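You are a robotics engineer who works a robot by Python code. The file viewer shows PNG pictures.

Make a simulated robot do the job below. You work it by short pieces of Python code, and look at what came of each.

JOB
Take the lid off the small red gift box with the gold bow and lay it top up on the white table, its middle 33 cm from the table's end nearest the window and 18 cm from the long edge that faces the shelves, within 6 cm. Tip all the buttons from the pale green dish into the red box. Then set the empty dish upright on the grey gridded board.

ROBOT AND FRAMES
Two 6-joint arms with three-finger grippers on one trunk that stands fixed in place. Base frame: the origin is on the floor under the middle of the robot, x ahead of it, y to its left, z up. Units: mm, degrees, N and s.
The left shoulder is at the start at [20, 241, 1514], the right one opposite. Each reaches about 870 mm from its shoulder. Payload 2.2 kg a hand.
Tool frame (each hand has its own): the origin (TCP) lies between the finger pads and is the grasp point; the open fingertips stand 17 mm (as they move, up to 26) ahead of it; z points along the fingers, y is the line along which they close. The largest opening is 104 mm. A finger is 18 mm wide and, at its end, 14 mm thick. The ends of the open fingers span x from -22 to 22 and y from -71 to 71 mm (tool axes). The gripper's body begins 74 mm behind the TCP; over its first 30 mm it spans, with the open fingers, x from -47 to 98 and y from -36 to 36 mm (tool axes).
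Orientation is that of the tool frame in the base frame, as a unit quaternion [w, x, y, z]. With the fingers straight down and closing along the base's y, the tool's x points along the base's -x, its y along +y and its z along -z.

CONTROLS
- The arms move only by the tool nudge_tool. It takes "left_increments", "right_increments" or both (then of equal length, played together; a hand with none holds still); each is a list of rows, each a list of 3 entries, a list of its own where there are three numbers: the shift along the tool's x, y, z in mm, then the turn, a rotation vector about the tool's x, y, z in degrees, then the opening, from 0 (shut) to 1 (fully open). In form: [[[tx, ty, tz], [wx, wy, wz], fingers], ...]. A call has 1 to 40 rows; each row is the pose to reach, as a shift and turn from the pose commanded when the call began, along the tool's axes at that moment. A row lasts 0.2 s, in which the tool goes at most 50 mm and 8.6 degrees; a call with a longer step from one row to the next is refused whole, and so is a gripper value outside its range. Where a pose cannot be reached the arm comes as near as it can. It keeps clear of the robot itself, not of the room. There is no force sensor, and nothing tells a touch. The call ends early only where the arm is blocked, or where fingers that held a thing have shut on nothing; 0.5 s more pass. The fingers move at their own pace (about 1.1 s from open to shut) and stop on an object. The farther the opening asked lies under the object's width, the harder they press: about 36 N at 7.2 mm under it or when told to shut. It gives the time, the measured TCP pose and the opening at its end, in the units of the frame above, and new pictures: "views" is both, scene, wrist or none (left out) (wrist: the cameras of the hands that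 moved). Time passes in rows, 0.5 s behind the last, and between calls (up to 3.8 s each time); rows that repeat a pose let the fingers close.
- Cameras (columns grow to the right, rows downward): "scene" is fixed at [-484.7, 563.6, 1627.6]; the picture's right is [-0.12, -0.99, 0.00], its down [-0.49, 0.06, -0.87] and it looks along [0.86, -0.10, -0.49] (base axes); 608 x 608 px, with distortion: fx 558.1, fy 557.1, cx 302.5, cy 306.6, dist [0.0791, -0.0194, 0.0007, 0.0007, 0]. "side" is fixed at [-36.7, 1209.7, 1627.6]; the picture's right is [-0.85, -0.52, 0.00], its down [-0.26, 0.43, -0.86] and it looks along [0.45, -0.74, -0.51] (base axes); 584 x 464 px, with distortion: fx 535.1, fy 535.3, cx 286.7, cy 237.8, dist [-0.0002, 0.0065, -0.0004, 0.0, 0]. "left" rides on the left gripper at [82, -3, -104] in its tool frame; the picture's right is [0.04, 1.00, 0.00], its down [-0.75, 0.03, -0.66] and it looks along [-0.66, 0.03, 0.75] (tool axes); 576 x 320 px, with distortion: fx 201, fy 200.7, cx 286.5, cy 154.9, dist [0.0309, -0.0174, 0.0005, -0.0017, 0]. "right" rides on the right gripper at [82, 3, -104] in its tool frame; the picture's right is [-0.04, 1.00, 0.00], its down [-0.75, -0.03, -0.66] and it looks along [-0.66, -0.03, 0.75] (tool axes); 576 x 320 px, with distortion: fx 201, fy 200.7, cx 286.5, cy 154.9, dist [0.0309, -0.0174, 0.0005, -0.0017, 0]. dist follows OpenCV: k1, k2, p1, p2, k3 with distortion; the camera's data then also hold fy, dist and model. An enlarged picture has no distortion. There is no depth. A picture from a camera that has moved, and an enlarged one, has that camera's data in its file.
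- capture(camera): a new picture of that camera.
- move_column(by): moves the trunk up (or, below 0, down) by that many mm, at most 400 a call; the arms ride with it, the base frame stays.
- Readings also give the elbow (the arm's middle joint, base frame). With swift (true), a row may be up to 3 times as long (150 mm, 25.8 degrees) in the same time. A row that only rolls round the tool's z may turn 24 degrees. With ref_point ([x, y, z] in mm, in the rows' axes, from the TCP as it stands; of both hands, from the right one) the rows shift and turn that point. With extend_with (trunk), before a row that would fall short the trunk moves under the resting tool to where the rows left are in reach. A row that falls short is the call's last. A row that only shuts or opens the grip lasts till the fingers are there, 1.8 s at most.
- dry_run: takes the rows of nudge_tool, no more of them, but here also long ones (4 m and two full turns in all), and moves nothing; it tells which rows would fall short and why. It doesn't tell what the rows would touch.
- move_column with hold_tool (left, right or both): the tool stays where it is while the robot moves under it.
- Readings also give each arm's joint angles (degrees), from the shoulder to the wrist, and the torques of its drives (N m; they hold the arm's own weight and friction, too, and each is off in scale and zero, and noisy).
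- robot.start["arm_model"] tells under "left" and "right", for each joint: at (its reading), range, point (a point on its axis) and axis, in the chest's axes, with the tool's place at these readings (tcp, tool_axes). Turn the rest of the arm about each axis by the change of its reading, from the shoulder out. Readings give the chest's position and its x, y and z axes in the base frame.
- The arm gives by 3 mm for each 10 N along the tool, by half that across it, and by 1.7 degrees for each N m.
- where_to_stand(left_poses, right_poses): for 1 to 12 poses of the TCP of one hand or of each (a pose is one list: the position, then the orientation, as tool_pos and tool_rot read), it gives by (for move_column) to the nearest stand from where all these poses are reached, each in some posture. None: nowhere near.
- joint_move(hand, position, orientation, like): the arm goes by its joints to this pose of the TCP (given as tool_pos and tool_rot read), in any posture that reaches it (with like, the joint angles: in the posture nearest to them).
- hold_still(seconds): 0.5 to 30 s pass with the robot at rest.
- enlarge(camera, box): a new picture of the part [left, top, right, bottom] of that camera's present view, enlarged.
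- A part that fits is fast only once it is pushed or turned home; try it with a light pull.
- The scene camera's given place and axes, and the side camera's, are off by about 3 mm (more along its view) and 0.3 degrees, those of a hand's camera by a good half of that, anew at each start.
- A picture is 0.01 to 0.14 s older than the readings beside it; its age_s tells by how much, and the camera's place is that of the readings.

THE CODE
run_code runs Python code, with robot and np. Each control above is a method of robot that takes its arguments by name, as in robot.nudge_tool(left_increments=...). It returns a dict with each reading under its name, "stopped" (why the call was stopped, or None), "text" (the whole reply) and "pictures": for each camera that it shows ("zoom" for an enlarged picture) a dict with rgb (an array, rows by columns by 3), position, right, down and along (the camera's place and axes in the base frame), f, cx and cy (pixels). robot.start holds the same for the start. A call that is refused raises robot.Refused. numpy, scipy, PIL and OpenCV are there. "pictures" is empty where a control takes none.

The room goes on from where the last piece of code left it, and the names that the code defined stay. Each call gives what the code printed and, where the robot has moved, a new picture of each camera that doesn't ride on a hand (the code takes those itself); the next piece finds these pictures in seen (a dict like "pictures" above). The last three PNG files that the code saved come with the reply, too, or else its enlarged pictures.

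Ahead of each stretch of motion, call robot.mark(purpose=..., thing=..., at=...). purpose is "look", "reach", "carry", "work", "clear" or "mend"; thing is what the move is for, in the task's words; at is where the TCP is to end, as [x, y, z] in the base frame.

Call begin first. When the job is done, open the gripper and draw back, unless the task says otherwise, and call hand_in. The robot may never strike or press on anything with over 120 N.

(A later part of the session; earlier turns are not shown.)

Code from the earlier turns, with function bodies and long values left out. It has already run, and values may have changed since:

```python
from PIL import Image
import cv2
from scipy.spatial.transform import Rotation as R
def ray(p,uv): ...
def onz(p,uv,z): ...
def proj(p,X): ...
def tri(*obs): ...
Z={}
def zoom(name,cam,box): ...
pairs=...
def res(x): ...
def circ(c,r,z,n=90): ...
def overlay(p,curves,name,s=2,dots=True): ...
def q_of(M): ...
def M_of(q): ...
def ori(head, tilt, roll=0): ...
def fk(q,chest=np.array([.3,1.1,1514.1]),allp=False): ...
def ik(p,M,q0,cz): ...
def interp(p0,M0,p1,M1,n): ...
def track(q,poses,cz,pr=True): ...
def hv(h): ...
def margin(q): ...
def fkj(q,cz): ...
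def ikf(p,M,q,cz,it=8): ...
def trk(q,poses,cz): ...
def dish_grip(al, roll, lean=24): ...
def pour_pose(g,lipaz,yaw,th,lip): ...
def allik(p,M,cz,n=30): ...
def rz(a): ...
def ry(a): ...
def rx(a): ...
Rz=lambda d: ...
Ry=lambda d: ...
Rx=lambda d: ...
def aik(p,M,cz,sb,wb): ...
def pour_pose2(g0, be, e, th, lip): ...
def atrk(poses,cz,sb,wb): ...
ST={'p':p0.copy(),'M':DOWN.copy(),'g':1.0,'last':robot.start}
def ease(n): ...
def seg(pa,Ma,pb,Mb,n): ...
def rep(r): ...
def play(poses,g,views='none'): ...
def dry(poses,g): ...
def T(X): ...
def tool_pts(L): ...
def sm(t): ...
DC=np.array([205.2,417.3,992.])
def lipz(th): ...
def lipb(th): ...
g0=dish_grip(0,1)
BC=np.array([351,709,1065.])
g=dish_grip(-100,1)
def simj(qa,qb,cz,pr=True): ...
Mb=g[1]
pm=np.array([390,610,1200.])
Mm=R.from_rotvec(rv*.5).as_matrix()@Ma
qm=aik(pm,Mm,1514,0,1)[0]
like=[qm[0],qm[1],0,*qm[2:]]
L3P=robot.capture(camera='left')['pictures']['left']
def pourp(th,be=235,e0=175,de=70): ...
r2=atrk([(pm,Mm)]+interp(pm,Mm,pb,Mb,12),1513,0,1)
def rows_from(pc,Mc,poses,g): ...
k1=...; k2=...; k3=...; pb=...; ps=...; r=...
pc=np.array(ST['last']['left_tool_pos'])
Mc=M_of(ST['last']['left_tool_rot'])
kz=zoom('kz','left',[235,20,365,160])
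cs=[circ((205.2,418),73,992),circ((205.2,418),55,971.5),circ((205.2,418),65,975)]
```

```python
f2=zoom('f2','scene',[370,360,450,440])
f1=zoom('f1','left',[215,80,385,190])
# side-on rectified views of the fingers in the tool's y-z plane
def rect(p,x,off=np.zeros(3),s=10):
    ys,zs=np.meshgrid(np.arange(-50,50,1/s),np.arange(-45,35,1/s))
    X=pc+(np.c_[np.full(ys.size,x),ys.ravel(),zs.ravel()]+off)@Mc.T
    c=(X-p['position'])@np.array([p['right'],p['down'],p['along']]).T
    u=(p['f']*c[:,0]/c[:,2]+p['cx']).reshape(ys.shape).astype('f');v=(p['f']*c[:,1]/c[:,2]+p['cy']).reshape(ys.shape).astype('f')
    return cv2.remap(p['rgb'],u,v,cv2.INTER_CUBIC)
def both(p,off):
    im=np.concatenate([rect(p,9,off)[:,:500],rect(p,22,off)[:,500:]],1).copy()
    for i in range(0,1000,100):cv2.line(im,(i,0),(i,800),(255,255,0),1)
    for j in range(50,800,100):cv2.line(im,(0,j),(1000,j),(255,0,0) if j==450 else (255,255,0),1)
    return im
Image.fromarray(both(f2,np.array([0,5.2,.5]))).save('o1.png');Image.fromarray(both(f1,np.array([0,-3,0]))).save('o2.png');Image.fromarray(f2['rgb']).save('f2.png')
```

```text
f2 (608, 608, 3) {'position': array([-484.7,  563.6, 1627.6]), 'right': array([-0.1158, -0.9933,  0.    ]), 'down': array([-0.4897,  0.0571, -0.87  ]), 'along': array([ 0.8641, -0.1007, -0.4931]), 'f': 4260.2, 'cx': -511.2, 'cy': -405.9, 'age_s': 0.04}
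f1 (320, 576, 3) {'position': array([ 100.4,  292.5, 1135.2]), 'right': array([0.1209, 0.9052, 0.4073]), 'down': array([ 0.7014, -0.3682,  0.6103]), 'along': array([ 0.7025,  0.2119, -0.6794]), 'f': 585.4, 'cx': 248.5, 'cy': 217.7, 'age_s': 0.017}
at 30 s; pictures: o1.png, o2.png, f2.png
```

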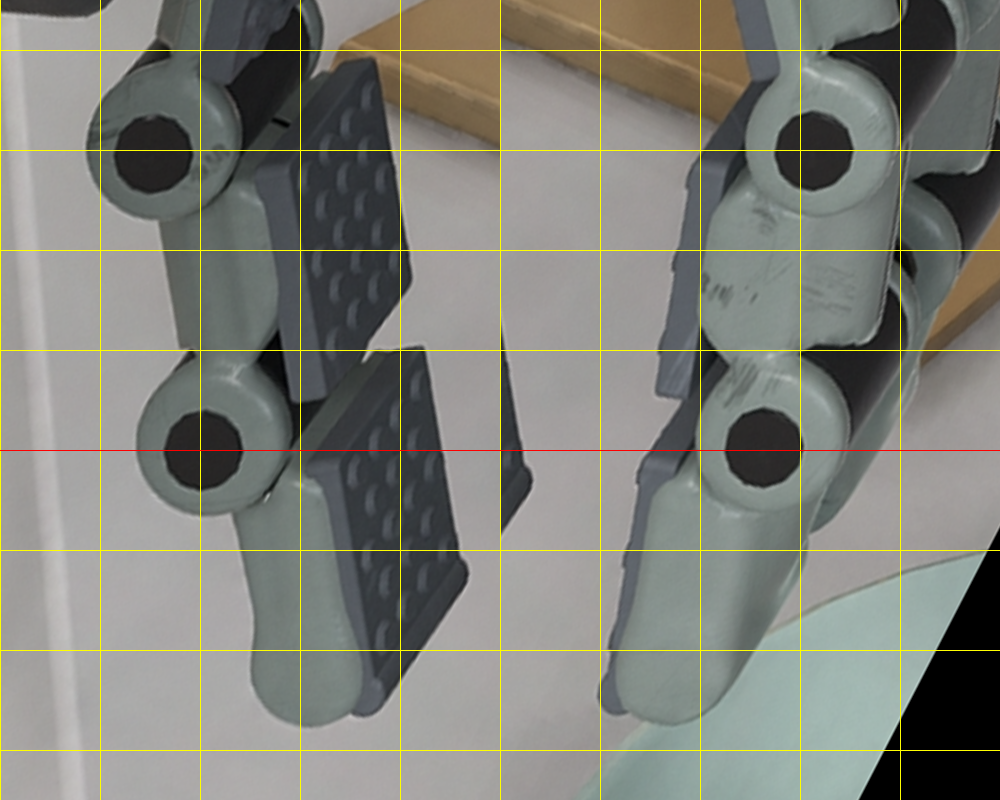

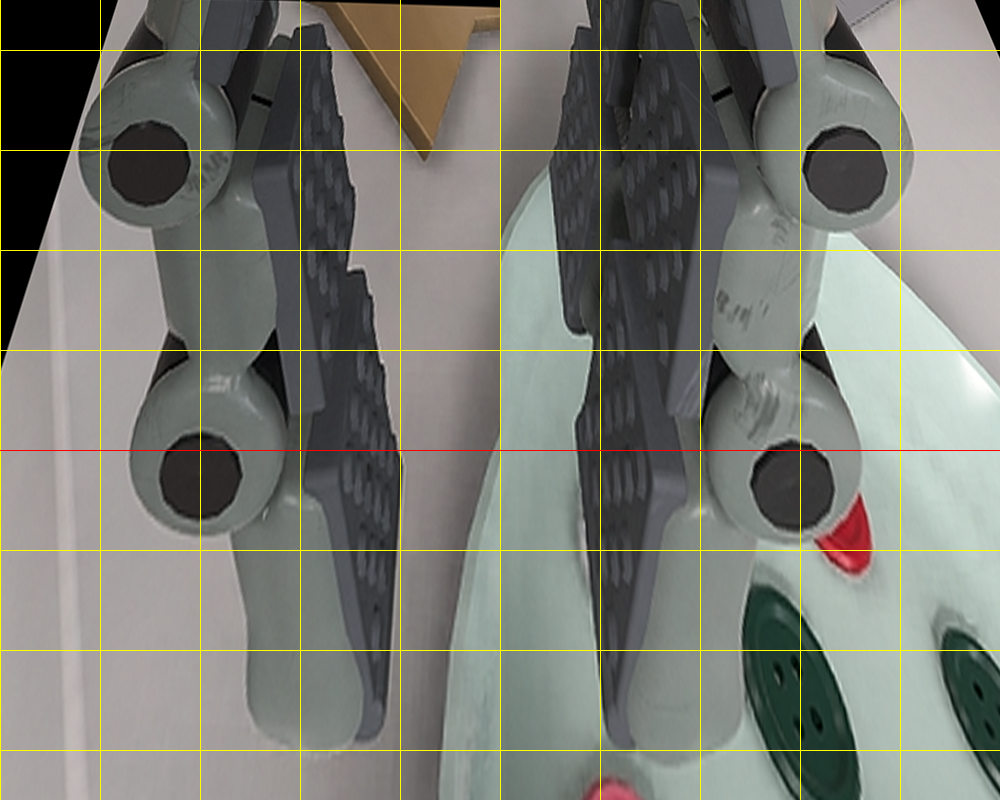

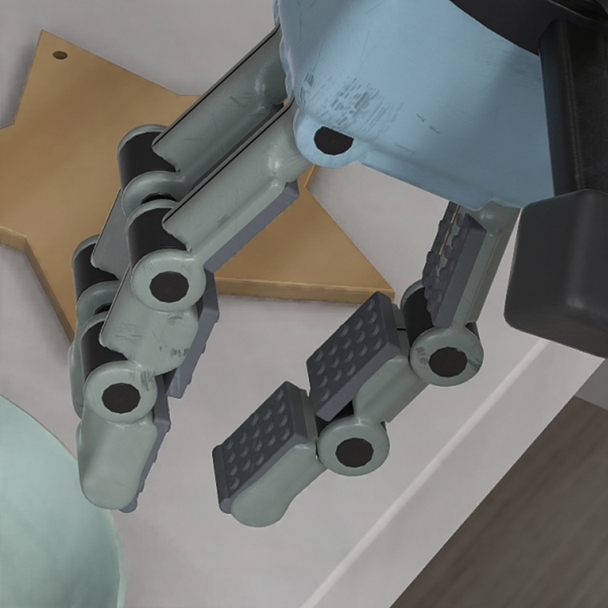

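```python
def dish_grip(al,roll=1,lean=34):
    o=hv(al);U=np.array([0,0,1.]);s,c=np.sin(np.radians(lean)),np.cos(np.radians(lean))
    z=-o*s-U*c;y=-o*c+U*s
    return 65.05*o-10.95*U-25*z,np.c_[np.cross(y,z),y,z]
OFFD=Mc@np.array([0,5.3,.5]);DCr=np.array([205.2,418,992.])-OFFD;print(DCr)
g0=dish_grip(0);out=[];cz=1513
for al in [-115,-110,-100,-90,-80]:
  g=dish_grip(al)
  pre=[(DCr+g[0],g[1]),(DCr+g[0]+[0,0,50],g[1]),(np.array([495,438,994])+g[0],g[1]),(np.array([495,438,994])+g[0]-80*g[1][:,2],g[1])]
  print(al,[(lambda r:r[0].round().astype(int).tolist() if r else None)(aik(p,M,cz,0,1)) for p,M in pre],aik(*pre[0],cz,0,1)[1].round());dry(pre,.2)
for be in [215,225,235,245]:
  for e0 in range(135,221,10):
   for de in range(20,101,10):
    ps=[]
    for th in np.arange(0,121,10):
        e=e0+de*th/120;ps.append(pour_pose2(g0,be,e,th,BC+[0,0,lipz(th)]-lipb(th)*hv(e)))
    r=atrk(ps,cz,0,1)
    if r:out.append((round(r[1]),cz,be,e0,de,round(r[2]),round(r[3]),round(r[4]),r[0][0].round().astype(int).tolist(),r[0][-1].round().astype(int).tolist()))
for o in sorted(out,key=lambda o:o[5]-8*min(o[0],14)+o[4]+max(0,o[6]-630)*3+2*o[2])[:20]:print(o)
```

```text
[204.31559547 413.03277825 990.30160761]
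-115 [[-43, -2, 127, -34, -70, -19], [-44, -3, 136, -33, -77, -24], [7, 3, 89, -28, -82, -24], [5, -4, 103, -35, -92, -32]] [-191.  227. 1241.]
every row is in reach
-110 [[-40, -4, 126, -36, -74, -17], [-41, -6, 135, -36, -80, -22], [10, 2, 86, -30, -84, -20], [8, -6, 99, -37, -93, -27]] [-177.  215. 1231.]
every row is in reach
-100 [[-34, -7, 123, -39, -81, -11], [-35, -9, 132, -40, -87, -17], [16, 0, 78, -33, -87, -10], [15, -7, 90, -40, -97, -17]] [-146.  201. 1213.]
left hand would fall short: row 2 (row 2: the arm would meet the robot's body; short by 14.0 mm and 0.0 degrees; another posture of the arm reaches the last pose; with extend_with the robot looks for a place from which the rows are in reach)
-90 [[-28, -7, 120, -40, -89, -4], [-28, -9, 129, -42, -95, -10], [22, 0, 69, -34, -91, 0], [22, -6, 80, -40, -101, -6]] [-113.  199. 1198.]
left hand would fall short: row 2 (row 2: the arm would meet the robot's body; short by 11.0 mm and 0.0 degrees; another posture of the arm reaches the last pose; with extend_with the robot looks for a place from which the rows are in reach)
-80 [[-22, -6, 116, -39, -97, 4], [-22, -7, 125, -42, -104, -3], [29, 0, 57, -33, -93, 10], [30, -5, 67, -38, -103, 5]] [ -79.  207. 1185.]
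every row is in reach
(17, 1513, 245, 175, 60, 454, 600, 1098, [32, 31, 61, -8, -98, 1], [2, 22, 74, -82, -83, 141])
(17, 1513, 245, 175, 70, 446, 600, 1098, [32, 31, 61, -8, -98, 1], [13, 20, 61, -82, -90, 142])
(17, 1513, 245, 175, 50, 472, 600, 1098, [32, 31, 61, -8, -98, 1], [-7, 25, 83, -81, -77, 144])
(18, 1513, 235, 175, 70, 469, 632, 1124, [42, 29, 45, -12, -97, 7], [7, 22, 73, -76, -88, 143])
(21, 1513, 245, 185, 50, 451, 640, 1098, [44, 30, 41, -13, -94, 7], [2, 22, 74, -82, -83, 141])
(18, 1513, 235, 175, 80, 466, 632, 1124, [42, 29, 45, -12, -97, 7], [17, 20, 59, -77, -94, 145])
(18, 1513, 235, 175, 60, 487, 632, 1124, [42, 29, 45, -12, -97, 7], [-3, 25, 84, -74, -81, 145])
(21, 1513, 245, 185, 60, 443, 640, 1098, [44, 30, 41, -13, -94, 7], [13, 20, 61, -82, -90, 142])
(16, 1513, 245, 165, 70, 465, 566, 1098, [23, 33, 75, -3, -99, -4], [2, 22, 74, -82, -83, 141])
(14, 1513, 235, 165, 80, 476, 591, 1124, [31, 31, 64, -8, -101, 1], [7, 22, 73, -76, -88, 143])
(16, 1513, 245, 165, 80, 456, 600, 1098, [23, 33, 75, -3, -99, -4], [13, 20, 61, -82, -90, 142])
(21, 1513, 245, 185, 40, 468, 640, 1098, [44, 30, 41, -13, -94, 7], [-7, 25, 83, -81, -77, 144])
(14, 1513, 235, 165, 90, 471, 603, 1124, [31, 31, 64, -8, -101, 1], [17, 20, 59, -77, -94, 145])
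(17, 1513, 245, 175, 40, 501, 600, 1098, [32, 31, 61, -8, -98, 1], [-16, 29, 89, -80, -71, 150])
(16, 1513, 245, 165, 60, 484, 561, 1098, [23, 33, 75, -3, -99, -4], [-7, 25, 83, -81, -77, 144])
(14, 1513, 235, 165, 70, 495, 591, 1124, [31, 31, 64, -8, -101, 1], [-3, 25, 84, -74, -81, 145])
(20, 1513, 245, 185, 70, 450, 640, 1098, [44, 30, 41, -13, -94, 7], [25, 19, 42, -83, -95, 146])
(18, 1513, 235, 175, 50, 516, 632, 1124, [42, 29, 45, -12, -97, 7], [-13, 29, 91, -73, -75, 148])
(21, 1513, 245, 185, 30, 495, 640, 1098, [44, 30, 41, -13, -94, 7], [-16, 29, 89, -80, -71, 150])
(15, 1513, 225, 165, 90, 506, 624, 1146, [40, 29, 50, -12, -100, 8], [11, 22, 72, -72, -92, 148])
at 30 s; pictures: scene, side
```

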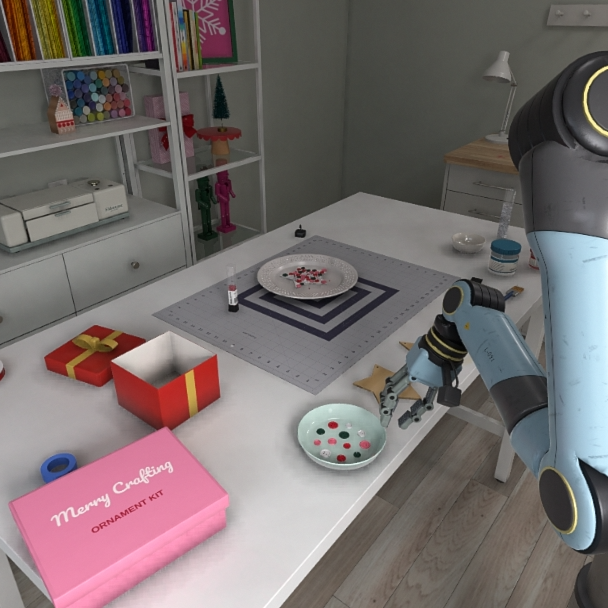

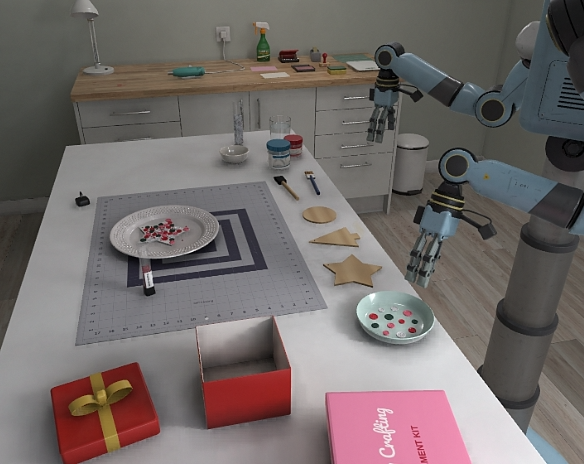

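```python
AL=-110;g=dish_grip(AL);o=hv(AL)
wall=o*np.sin(np.radians(25))+np.array([0,0,np.cos(np.radians(25))])
tip0=ST['p']+25*ST['M'][:,2];tip1=DCr+g[0]+25*g[1][:,2]+1.5*g[1][:,1]+1.0*wall
rv=R.from_matrix(g[1]@ST['M'].T).as_rotvec();d=tip0-tip1;da=(d@wall)*wall;dl=d-da
n=9;ps=[];gs=[]
for i in range(1,n+1):
    t=i/n;M=R.from_rotvec(rv*sm(t/.6)).as_matrix()@ST['M']
    tip=tip1+da*(1-sm(t))+dl*(1-sm(t/.5));ps.append((tip-25*M[:,2],M));gs.append(.21 if t<.75 else .15)
if dry(ps,gs):
    robot.mark(purpose='reach',thing='pale green dish',at=ps[-1][0].round().tolist())
    r=play(ps,gs)
    f1=zoom('f1','left',[215,60,385,180]);f2=zoom('f2','scene',[335,400,425,490]);f3=zoom('f3','side',[375,265,465,345])
```

```text
every row is in reach
t 32.1 stopped None pos [ 177.   338.1 1001.7] err [-0.6 -1.4 -0.1] [0.22 0.41 0.01] w 15.5 q [-39.8, -4.3, 0.0, 125.5, -35.9, -74.2, -16.6] tq [-1.47, -0.71, -0.46, 11.4, -0.53, 0.54, 0.01] chest [0.8, 0.3, 1513.0]
f1 (320, 576, 3) {'position': array([  81.1,  307.8, 1086.4]), 'right': array([0.2474, 0.791 , 0.5596]), 'down': array([ 0.5949, -0.5799,  0.5566]), 'along': array([ 0.7648,  0.1952, -0.614 ]), 'f': 537.5, 'cx': 251.7, 'cy': 252.6, 'age_s': 0.045}
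f2 (608, 608, 3) {'position': array([-484.7,  563.6, 1627.6]), 'right': array([-0.1158, -0.9933,  0.    ]), 'down': array([-0.4897,  0.0571, -0.87  ]), 'along': array([ 0.8641, -0.1007, -0.4931]), 'f': 3788.5, 'cx': -218.2, 'cy': -629.6, 'age_s': 0.034}
f3 (462, 584, 3) {'position': array([ -36.7, 1209.7, 1627.6]), 'right': array([-0.8538, -0.5206,  0.    ]), 'down': array([-0.2629,  0.4312, -0.8631]), 'along': array([ 0.4493, -0.7369, -0.505 ]), 'f': 3092.1, 'cx': -478.4, 'cy': -157.5, 'age_s': 0.048}
at 32 s; pictures: scene, side, f1.png, f2.png, f3.png
```

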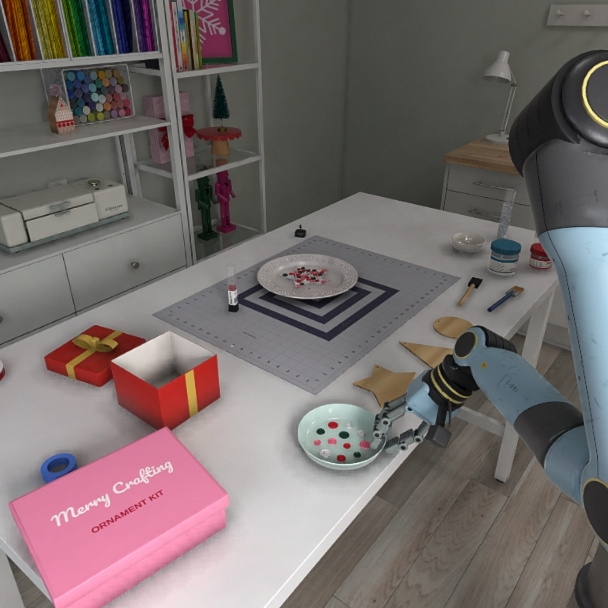

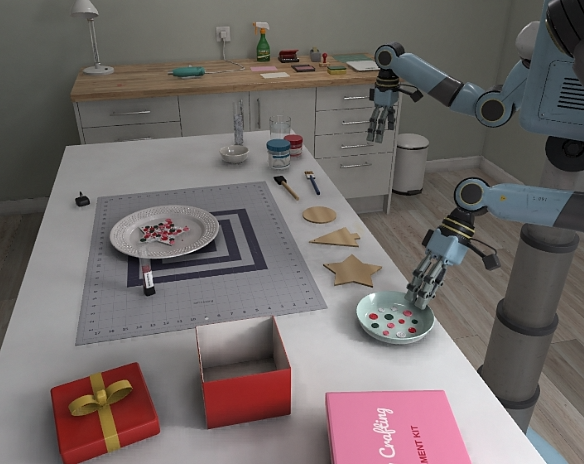

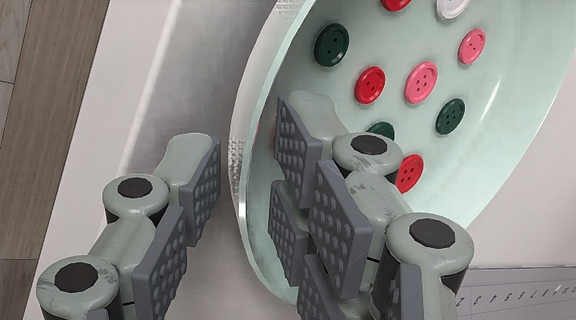

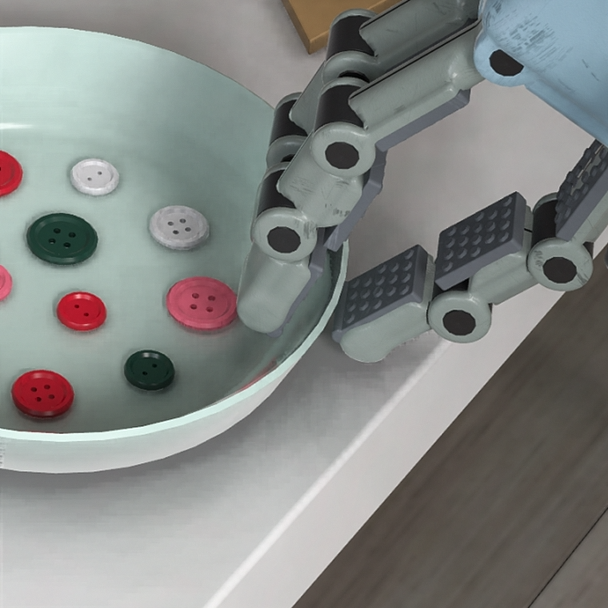

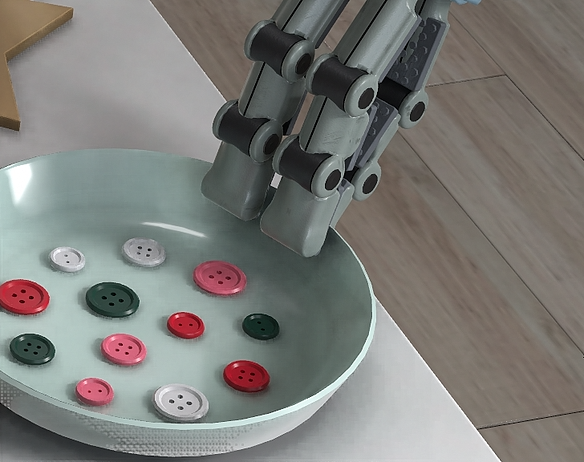

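```python
pc=np.array(ST['last']['left_tool_pos']);Mc=M_of(ST['last']['left_tool_rot'])
def D(X):d=X-[205.2,418,992];return np.round([d@o,d@np.cross([0,0,1],o),d[2],np.hypot(*d[:2])],1)
for nm,obs in [('f joint',[(f2,(283,240)),(f3,(331,181))]),('t joint',[(f2,(458,322)),(f3,(370,184))]),('f joint2',[(f2,(342,156)),(f3,(365,97))]),('t joint2',[(f2,(559,270)),(f3,(417,112))]),('ftip',[(f2,(279,332)),(f3,(318,252))])]:
    X,e=tri(*obs);print(nm,X,e,T(X),D(X))
```

```text
f joint [ 163.2  370.8 1018.4] [0.3, 0.3] [24.3 30.8  0.9] [ 58.7 -23.3  26.4  63.2]
t joint [160.4 327.5 990.8] [0.3, 0.3] [ 11.9 -19.1   0.4] [100.4 -11.1  -1.2 101. ]
f joint2 [ 159.3  359.8 1046.5] [0.6, 0.6] [ 24.4  36.9 -28.9] [ 70.4 -23.2  54.5  74.1]
t joint2 [ 153.4  307.2 1011.3] [0.3, 0.3] [ 11.7 -25.4 -28.7] [121.8 -10.8  19.3 122.3]
ftip [164.1 369.7 988.4] [0.0, 0.0] [22.8 13.4 25.3] [ 59.4 -22.1  -3.6  63.4]
at 32 s; pictures: none, as the robot has not moved
```

```python
p=ST['p'];M=ST['M']
r=play([(p+[0,0,-1.6],M),(p+[0,0,-2.5],M),(p+[0,0,-2.5],M)],[.115,0,0])
f1=zoom('f1','left',[215,60,385,180]);f2=zoom('f2','scene',[285,370,425,490]);f3=zoom('f3','side',[345,255,465,355])
```

```text
t 33.0 stopped None pos [ 178.1  339.4 1001.1] err [ 0.5 -0.1  1.8] [ 0.2   0.31 -0.02] w 7.1 q [-39.7, -4.4, 0.0, 125.2, -36.2, -73.9, -16.5] tq [-3.01, -1.87, -0.57, 8.56, -0.07, -0.03, 0.04] chest [1.1, -0.2, 1513.7]
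f1 (320, 576, 3) {'position': array([  81.1,  307.6, 1084.5]), 'right': array([0.2471, 0.7898, 0.5615]), 'down': array([ 0.5934, -0.5814,  0.5566]), 'along': array([ 0.766 ,  0.1957, -0.6123]), 'f': 537.5, 'cx': 251.7, 'cy': 252.6, 'age_s': 0.042}
f2 (608, 608, 3) {'position': array([-484.7,  563.6, 1627.6]), 'right': array([-0.1158, -0.9933,  0.    ]), 'down': array([-0.4897,  0.0571, -0.87  ]), 'along': array([ 0.8641, -0.1007, -0.4931]), 'f': 2435.8, 'cx': 76.1, 'cy': -231.2, 'age_s': 0.031}
f3 (462, 584, 3) {'position': array([ -36.7, 1209.7, 1627.6]), 'right': array([-0.8538, -0.5206,  0.    ]), 'down': array([-0.2629,  0.4312, -0.8631]), 'along': array([ 0.4493, -0.7369, -0.505 ]), 'f': 2472.6, 'cx': -254.7, 'cy': -79.7, 'age_s': 0.046}
at 33 s; pictures: scene, side, f1.png, f2.png, f3.png
```

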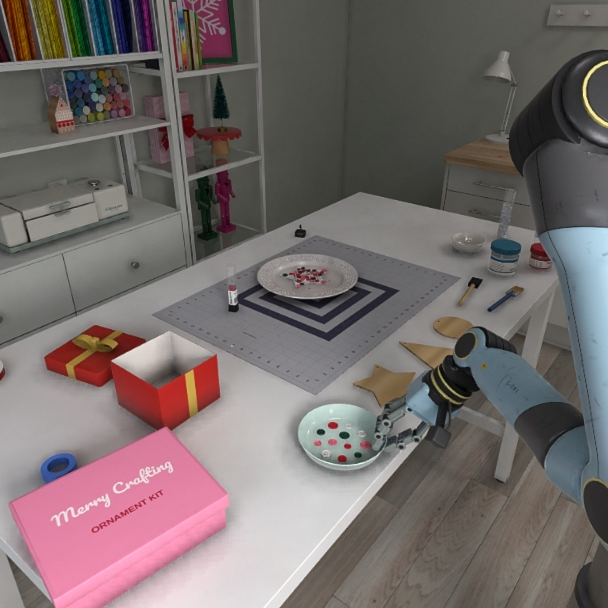

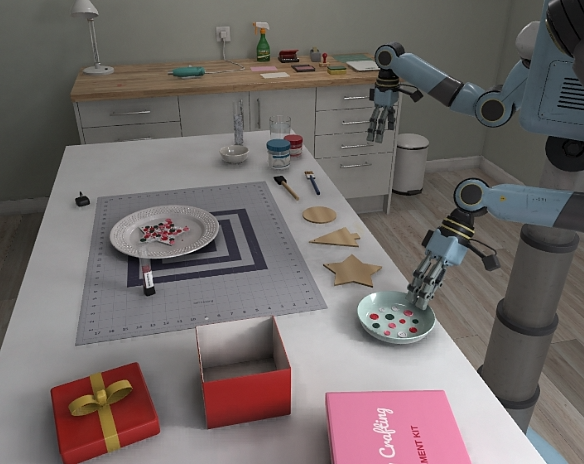

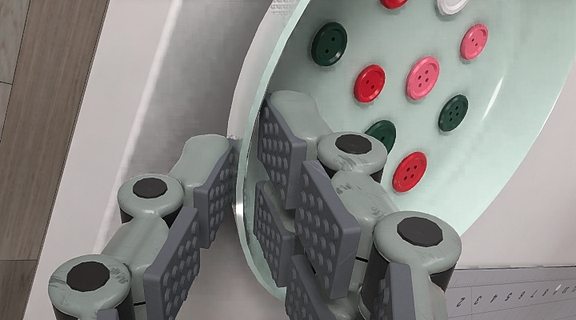

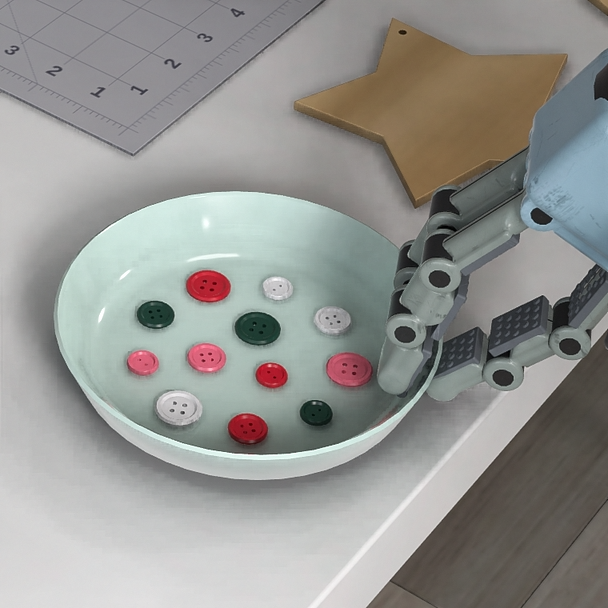

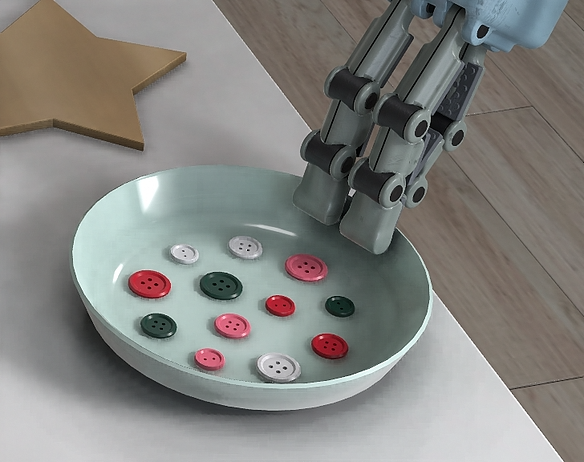

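```python
BTN=np.array([tri((Z['dish_sc'],u),(Z['dish_si'],v))[0] for u,v in pairs])-[205.2,418,992]
def dishpose(A,B,prs,ids=None):
    X=np.array([tri((A,u),(B,v))[0] for u,v in prs]);Y=BTN if ids is None else BTN[ids]
    Rm,rms=R.align_vectors(X-X.mean(0),Y-Y.mean(0));c=X.mean(0)-Rm.apply(Y.mean(0))
    print('centre',c.round(1),'rotvec',np.degrees(Rm.as_rotvec()).round(1),'rms',round(rms/len(X)**.5,2));return c,Rm.as_matrix()
dishpose(f2,f3,[((208,284),(149,283)),((277,286),(184,252)),((332,318),(246,246)),((349,368),(306,266)),((316,411),(339,305)),((247,427),(329,345)),((179,406),(278,366)),((142,361),(209,358)),((155,313),(158,324)),((257,326),(221,284)),((206,356),(232,324)),((271,374),(280,304))])
p=ST['p'];M=ST['M'];n=6
ps=[(p+np.array([0,0,38])*t+np.array([6,14,0])*t*t,M) for t in ease(n)]
if dry(ps,0):
    robot.mark(purpose='carry',thing='pale green dish with the buttons',at=ps[-1][0].round().tolist())
    r=play(ps,0)
    f1=zoom('f1','left',[215,60,385,180]);f2=zoom('f2','scene',[275,350,415,470]);f3=zoom('f3','side',[340,240,460,340])
```

```text
centre [203.6 417.5 992.6] rotvec [ 0.3 -0.4  1.1] rms 0.47
every row is in reach
t 35.0 stopped stopped in row 6 (left hand): the held thing left the tool; the commanded pose is now the measured one pos [ 183.   352.7 1037.8] err [-0.6 -0.8  0.5] [0.03 0.19 0.07] w 0.0 q [-39.4, -0.1, 0.0, 132.0, -32.2, -81.3, -18.2] tq [-1.65, 0.02, -0.57, 11.1, -0.62, 0.53, -0.01] chest [1.1, 0.2, 1513.7]
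time: 35.0
left_tool_pos: [183.0, 352.7, 1037.8]
left_tool_rot: [0.049, 0.166, 0.942, 0.288]
left_gripper_width: 0.0
left_joint angles: [-39.4, -0.1, 0.0, 132.0, -32.2, -81.3, -18.2]
left_joint torques: [-1.65, 0.02, -0.57, 11.1, -0.62, 0.53, -0.01]
left_elbow: [-172.8, 239.8, 1232.5]
right_tool_pos: [513.6, -241.3, 1107.2]
right_tool_rot: [-0.004, 0.0, 1.0, 0.0]
right_gripper_width: 104.1
right_joint angles: [28.5, 0.1, 0.0, 84.0, 0.1, -113.0, 0.0]
right_joint torques: [17.13, -1.34, -0.21, 8.04, 0.02, 0.24, 0.04]
right_elbow: [213.0, -239.8, 1225.9]
left joints allow a turn about the tool's z of: [150.0, -190.0]
trunk travel left (down, up): [-706.0, 36.0]
chest position: [1.1, 0.2, 1513.7]
chest axes: [[1.0, 0.0, -0.0005], [0.0, 1.0, -0.0001], [0.0005, 0.0001, 1.0]]
stopped in row 6 (left hand): the held thing left the tool; the commanded pose is now the measured one
f1 (320, 576, 3) {'position': array([  86.3,  322.7, 1121.9]), 'right': array([0.2457, 0.7916, 0.5595]), 'down': array([ 0.5945, -0.5789,  0.558 ]), 'along': array([ 0.7656,  0.1955, -0.6128]), 'f': 537.5, 'cx': 251.7, 'cy': 252.6, 'age_s': 0.019}
f2 (608, 608, 3) {'position': array([-484.7,  563.6, 1627.6]), 'right': array([-0.1158, -0.9933,  0.    ]), 'down': array([-0.4897,  0.0571, -0.87  ]), 'along': array([ 0.8641, -0.1007, -0.4931]), 'f': 2433.0, 'cx': 119.6, 'cy': -144.7, 'age_s': 0.042}
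f3 (462, 584, 3) {'position': array([ -36.7, 1209.7, 1627.6]), 'right': array([-0.8538, -0.5206,  0.    ]), 'down': array([-0.2629,  0.4312, -0.8631]), 'along': array([ 0.4493, -0.7369, -0.505 ]), 'f': 2472.6, 'cx': -231.8, 'cy': -10.4, 'age_s': 0.023}
at 35 s; pictures: scene, side, f1.png, f2.png, f3.png
```

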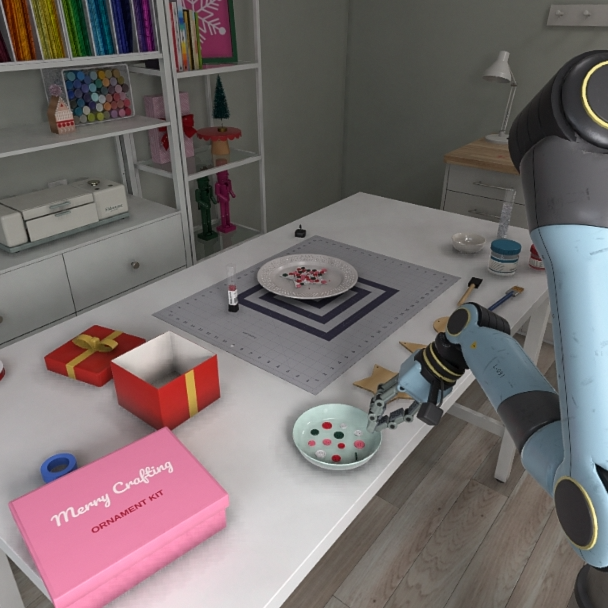

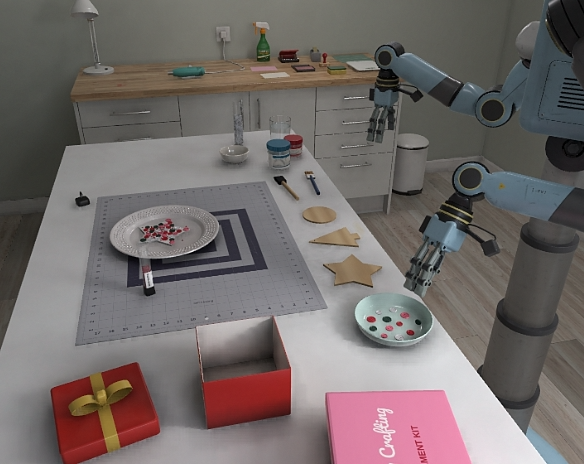

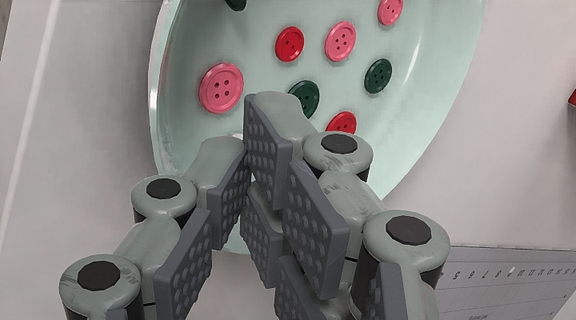

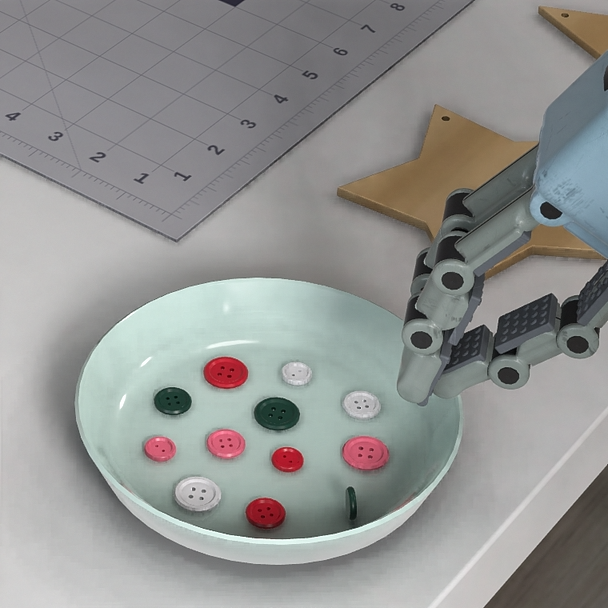

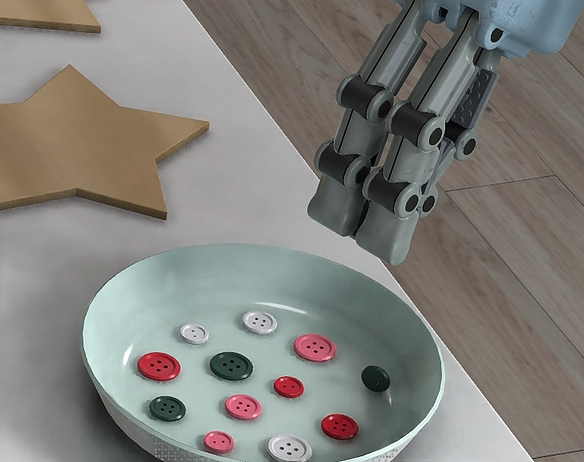

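```python
ST['p']=np.array(ST['last']['left_tool_pos']);ST['M']=M_of(ST['last']['left_tool_rot']);pc,Mc=ST['p'].copy(),ST['M'].copy()
c_,R_=dishpose(f2,f3,[((225,371),(159,365)),((297,372),(194,332)),((362,404),(259,321)),((366,451),(315,346)),((266,511),(340,425)),((198,492),(290,447)),((160,448),(218,440)),((172,400),(167,407)),((277,412),(231,364)),((225,442),(243,405)),((287,458),(289,385))],[0,1,2,3,5,6,7,8,9,10,11])
for nm,obs in [('f joint',[(f2,(422,339)),(f3,(411,204))]),('t joint',[(f2,(508,375)),(f3,(429,204))]),('f joint2',[(f2,(453,282)),(f3,(436,132))]),('t joint2',[(f2,(577,344)),(f3,(470,146))]),('green',[(f2,(351,502)),(f3,(376,378))])]:
    X,e=tri(*obs);print(nm,X,e,T(X))
U=lambda X:round((X[0]+X[1])/2**.5,1)
for z in [968,969]:
    print(z,'side sil',[U(onz(f3,uv,z)) for uv in [(185,0),(532,460)]],'scene hl',[U(onz(f2,uv,z)) for uv in [(423,607),(607,392)]],'hand',[U(onz(f1,uv,z-4)+[1.5,7.5,4]) for uv in [(32,0),(2,215)]])
print('dish u',U(c_))
f2=zoom('f2','scene',[280,385,400,490]);f3=zoom('f3','side',[345,270,455,360]);f1=zoom('f1','left',[160,0,420,170])
```

```text
centre [205.6 426.5 992.2] rotvec [0.3 0.3 1.4] rms 1.56
f joint [ 166.7  379.3 1050.9] [0.0, 0.0] [24.4 23.4  0.1]
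t joint [ 167.4  346.1 1030.3] [0.2, 0.2] [ 12.4 -13.8  -0.2]
f joint2 [ 163.1  370.6 1080.5] [1.3, 1.3] [ 25.   32.1 -29.7]
t joint2 [ 159.7  324.5 1049.6] [0.3, 0.3] [ 12.3 -22.  -29. ]
green [163.9 402.  978.2] [0.4, 0.4] [34.6 -0.3 71.8]
968 side sil [np.float64(353.9), np.float64(355.4)] scene hl [np.float64(356.6), np.float64(359.3)] hand [np.float64(349.2), np.float64(354.1)]
969 side sil [np.float64(354.6), np.float64(356.1)] scene hl [np.float64(356.2), np.float64(358.9)] hand [np.float64(348.8), np.float64(353.8)]
dish u 447.0
f2 (608, 608, 3) {'position': array([-484.7,  563.6, 1627.6]), 'right': array([-0.1158, -0.9933,  0.    ]), 'down': array([-0.4897,  0.0571, -0.87  ]), 'along': array([ 0.8641, -0.1007, -0.4931]), 'f': 2840.1, 'cx': 114.1, 'cy': -358.4, 'age_s': 0.042}
f3 (462, 584, 3) {'position': array([ -36.7, 1209.7, 1627.6]), 'right': array([-0.8538, -0.5206,  0.    ]), 'down': array([-0.2629,  0.4312, -0.8631]), 'along': array([ 0.4493, -0.7369, -0.505 ]), 'f': 2747.8, 'cx': -289.9, 'cy': -165.4, 'age_s': 0.023}
f1 (320, 576, 3) {'position': array([  86.3,  322.7, 1121.9]), 'right': array([0.2457, 0.7916, 0.5595]), 'down': array([ 0.5945, -0.5789,  0.558 ]), 'along': array([ 0.7656,  0.1955, -0.6128]), 'f': 381.3, 'cx': 280.6, 'cy': 291.3, 'age_s': 0.019}
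at 35 s; pictures: f2.png, f3.png, f1.png
```

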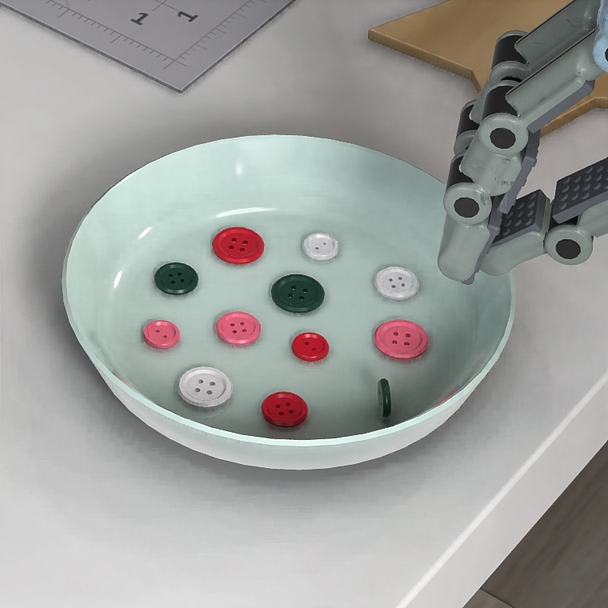

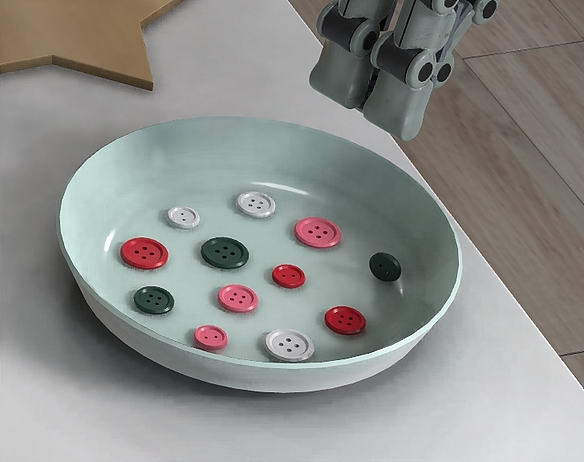

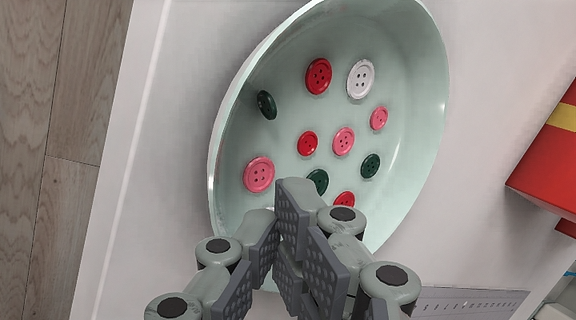

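```python
DN=np.array([205.6,426.3,992.])
overlay(f2,[circ(DN,73,992)],'o1.png');overlay(f3,[circ(DN,73,992)],'o2.png')
TIP=np.array([-.5,5.0,24.7])
def grip(al,lean,rho,h,tip=TIP):
    o=hv(al);Uz=np.array([0,0,1.]);s,c=np.sin(np.radians(lean)),np.cos(np.radians(lean))
    z=-o*s-Uz*c;y=-o*c+Uz*s;M=np.c_[np.cross(y,z),y,z]
    return rho*o+h*Uz-M@tip,M
for al in [-110,-115,-120,-130]:
    c1=DN+hv(al)*49/np.cos(np.radians(al+135));ga=grip(al,30,65,-10);gb=grip(al,46,56,-21.2)
    pre=[(DN+ga[0],ga[1]),(c1+ga[0],ga[1]),(c1+gb[0],gb[1]),(c1+gb[0]+[0,0,20],gb[1]),(c1+gb[0]+[40,50,50],gb[1])]
    print(al,[(lambda r:r[0].round().astype(int).tolist() if r else None)(aik(p,M,cz,0,1)) for p,M in pre],aik(*pre[3],cz,0,1)[1].round(),aik(*pre[3],cz,0,1)[2].round());dry(pre,.2)
g0=grip(0,46,56,-21.2,np.array([0,0,24.7]));out=[]
for be in [195,205,215,225,235,245]:
  for e0 in range(115,221,10):
   for de in range(0,111,10):
    ps=[]
    for th in np.arange(0,121,10):
        e=e0+de*th/120;ps.append(pour_pose2(g0,be,e,th,BC+[0,0,lipz(th)]-lipb(th)*hv(e)))
    r=atrk(ps,cz,0,1)
    if r:out.append((round(r[1]),cz,be,e0,de,round(r[2]),round(r[3]),round(r[4]),r[0][0].round().astype(int).tolist(),r[0][-1].round().astype(int).tolist()))
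for o_ in sorted(out,key=lambda o:o[5]-8*min(o[0],14)+o[4]+max(0,o[6]-630)*3+2*o[2])[:14]:print(o_)
```

```text
-110 [[-40, 3, 127, -27, -79, -15], [-43, -14, 128, -38, -70, -22], [-44, -21, 117, -65, -56, -7], [-45, -23, 121, -64, -56, -11], [-38, -10, 126, -52, -70, -16]] [-183.  106. 1269.] [ 108.  160. 1152.]
left hand would fall short: row 2, 3, 4, 5 (row 2: the arm would meet the robot's body; short by 14.0 mm and 0.0 degrees; the last pose is in reach with the trunk moved by -600.0 mm; with extend_with the robot looks for a place from which the rows are in reach)
-115 [[-42, 5, 128, -25, -75, -17], [-47, -11, 129, -35, -67, -25], [-47, -19, 118, -63, -52, -9], [-49, -21, 122, -62, -52, -12], [-42, -7, 127, -49, -66, -17]] [-202.  121. 1278.] [  86.  171. 1152.]
left hand would fall short: row 3, 4, 5 (row 3: the arm would meet the robot's body; short by 17.0 mm and 16.0 degrees; another posture of the arm reaches the last pose; with extend_with the robot looks for a place from which the rows are in reach)
-120 [[-45, 8, 129, -23, -72, -19], [-50, -8, 130, -32, -64, -26], [-51, -16, 119, -61, -48, -10], [-52, -17, 123, -59, -48, -14], [-46, -3, 129, -46, -62, -18]] [-220.  139. 1287.] [  65.  184. 1152.]
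left hand would fall short: row 3, 4 (row 3: the arm would meet the robot's body; short by 11.0 mm and 10.0 degrees; another posture of the arm reaches the last pose; with extend_with the robot looks for a place from which the rows are in reach)
-130 [[-50, 15, 130, -19, -65, -21], [-56, 1, 131, -26, -58, -28], [-56, -8, 120, -57, -41, -11], [-58, -9, 125, -55, -42, -14], [-53, 8, 130, -41, -56, -16]] [-251.  189. 1307.] [  26.  213. 1152.]
every row is in reach
(21, 1513, 245, 175, 60, 359, 614, 1129, [33, 27, 55, -24, -94, 3], [8, 23, 72, -72, -89, 137])
(21, 1513, 245, 175, 50, 373, 614, 1129, [33, 27, 55, -24, -94, 3], [-1, 25, 82, -70, -83, 137])
(20, 1513, 245, 175, 70, 357, 614, 1129, [33, 27, 55, -24, -94, 3], [19, 21, 57, -73, -95, 139])
(20, 1513, 245, 165, 70, 361, 571, 1129, [22, 28, 72, -20, -95, -3], [8, 23, 72, -72, -89, 137])
(20, 1513, 245, 165, 60, 372, 571, 1129, [22, 28, 72, -20, -95, -3], [-1, 25, 82, -70, -83, 137])
(21, 1513, 245, 175, 40, 394, 614, 1129, [33, 27, 55, -24, -94, 3], [-11, 29, 90, -68, -77, 140])
(18, 1513, 235, 165, 70, 390, 606, 1159, [31, 26, 59, -24, -97, 3], [2, 26, 84, -63, -88, 138])
(20, 1513, 245, 165, 80, 361, 609, 1129, [22, 28, 72, -20, -95, -3], [19, 21, 57, -73, -95, 139])
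(18, 1513, 235, 165, 80, 382, 606, 1159, [31, 26, 59, -24, -97, 3], [12, 24, 72, -66, -94, 139])
(20, 1513, 245, 165, 50, 393, 571, 1129, [22, 28, 72, -20, -95, -3], [-11, 29, 90, -68, -77, 140])
(21, 1513, 245, 155, 70, 376, 537, 1129, [13, 30, 85, -16, -94, -8], [-1, 25, 82, -70, -83, 137])
(21, 1513, 245, 155, 80, 368, 571, 1129, [13, 30, 85, -16, -94, -8], [8, 23, 72, -72, -89, 137])
(18, 1513, 235, 165, 60, 410, 606, 1159, [31, 26, 59, -24, -97, 3], [-7, 30, 92, -60, -82, 140])
(16, 1513, 235, 165, 90, 383, 610, 1159, [31, 26, 59, -24, -97, 3], [23, 22, 57, -67, -99, 143])
at 35 s; pictures: scene, side, o1.png, o2.png
```

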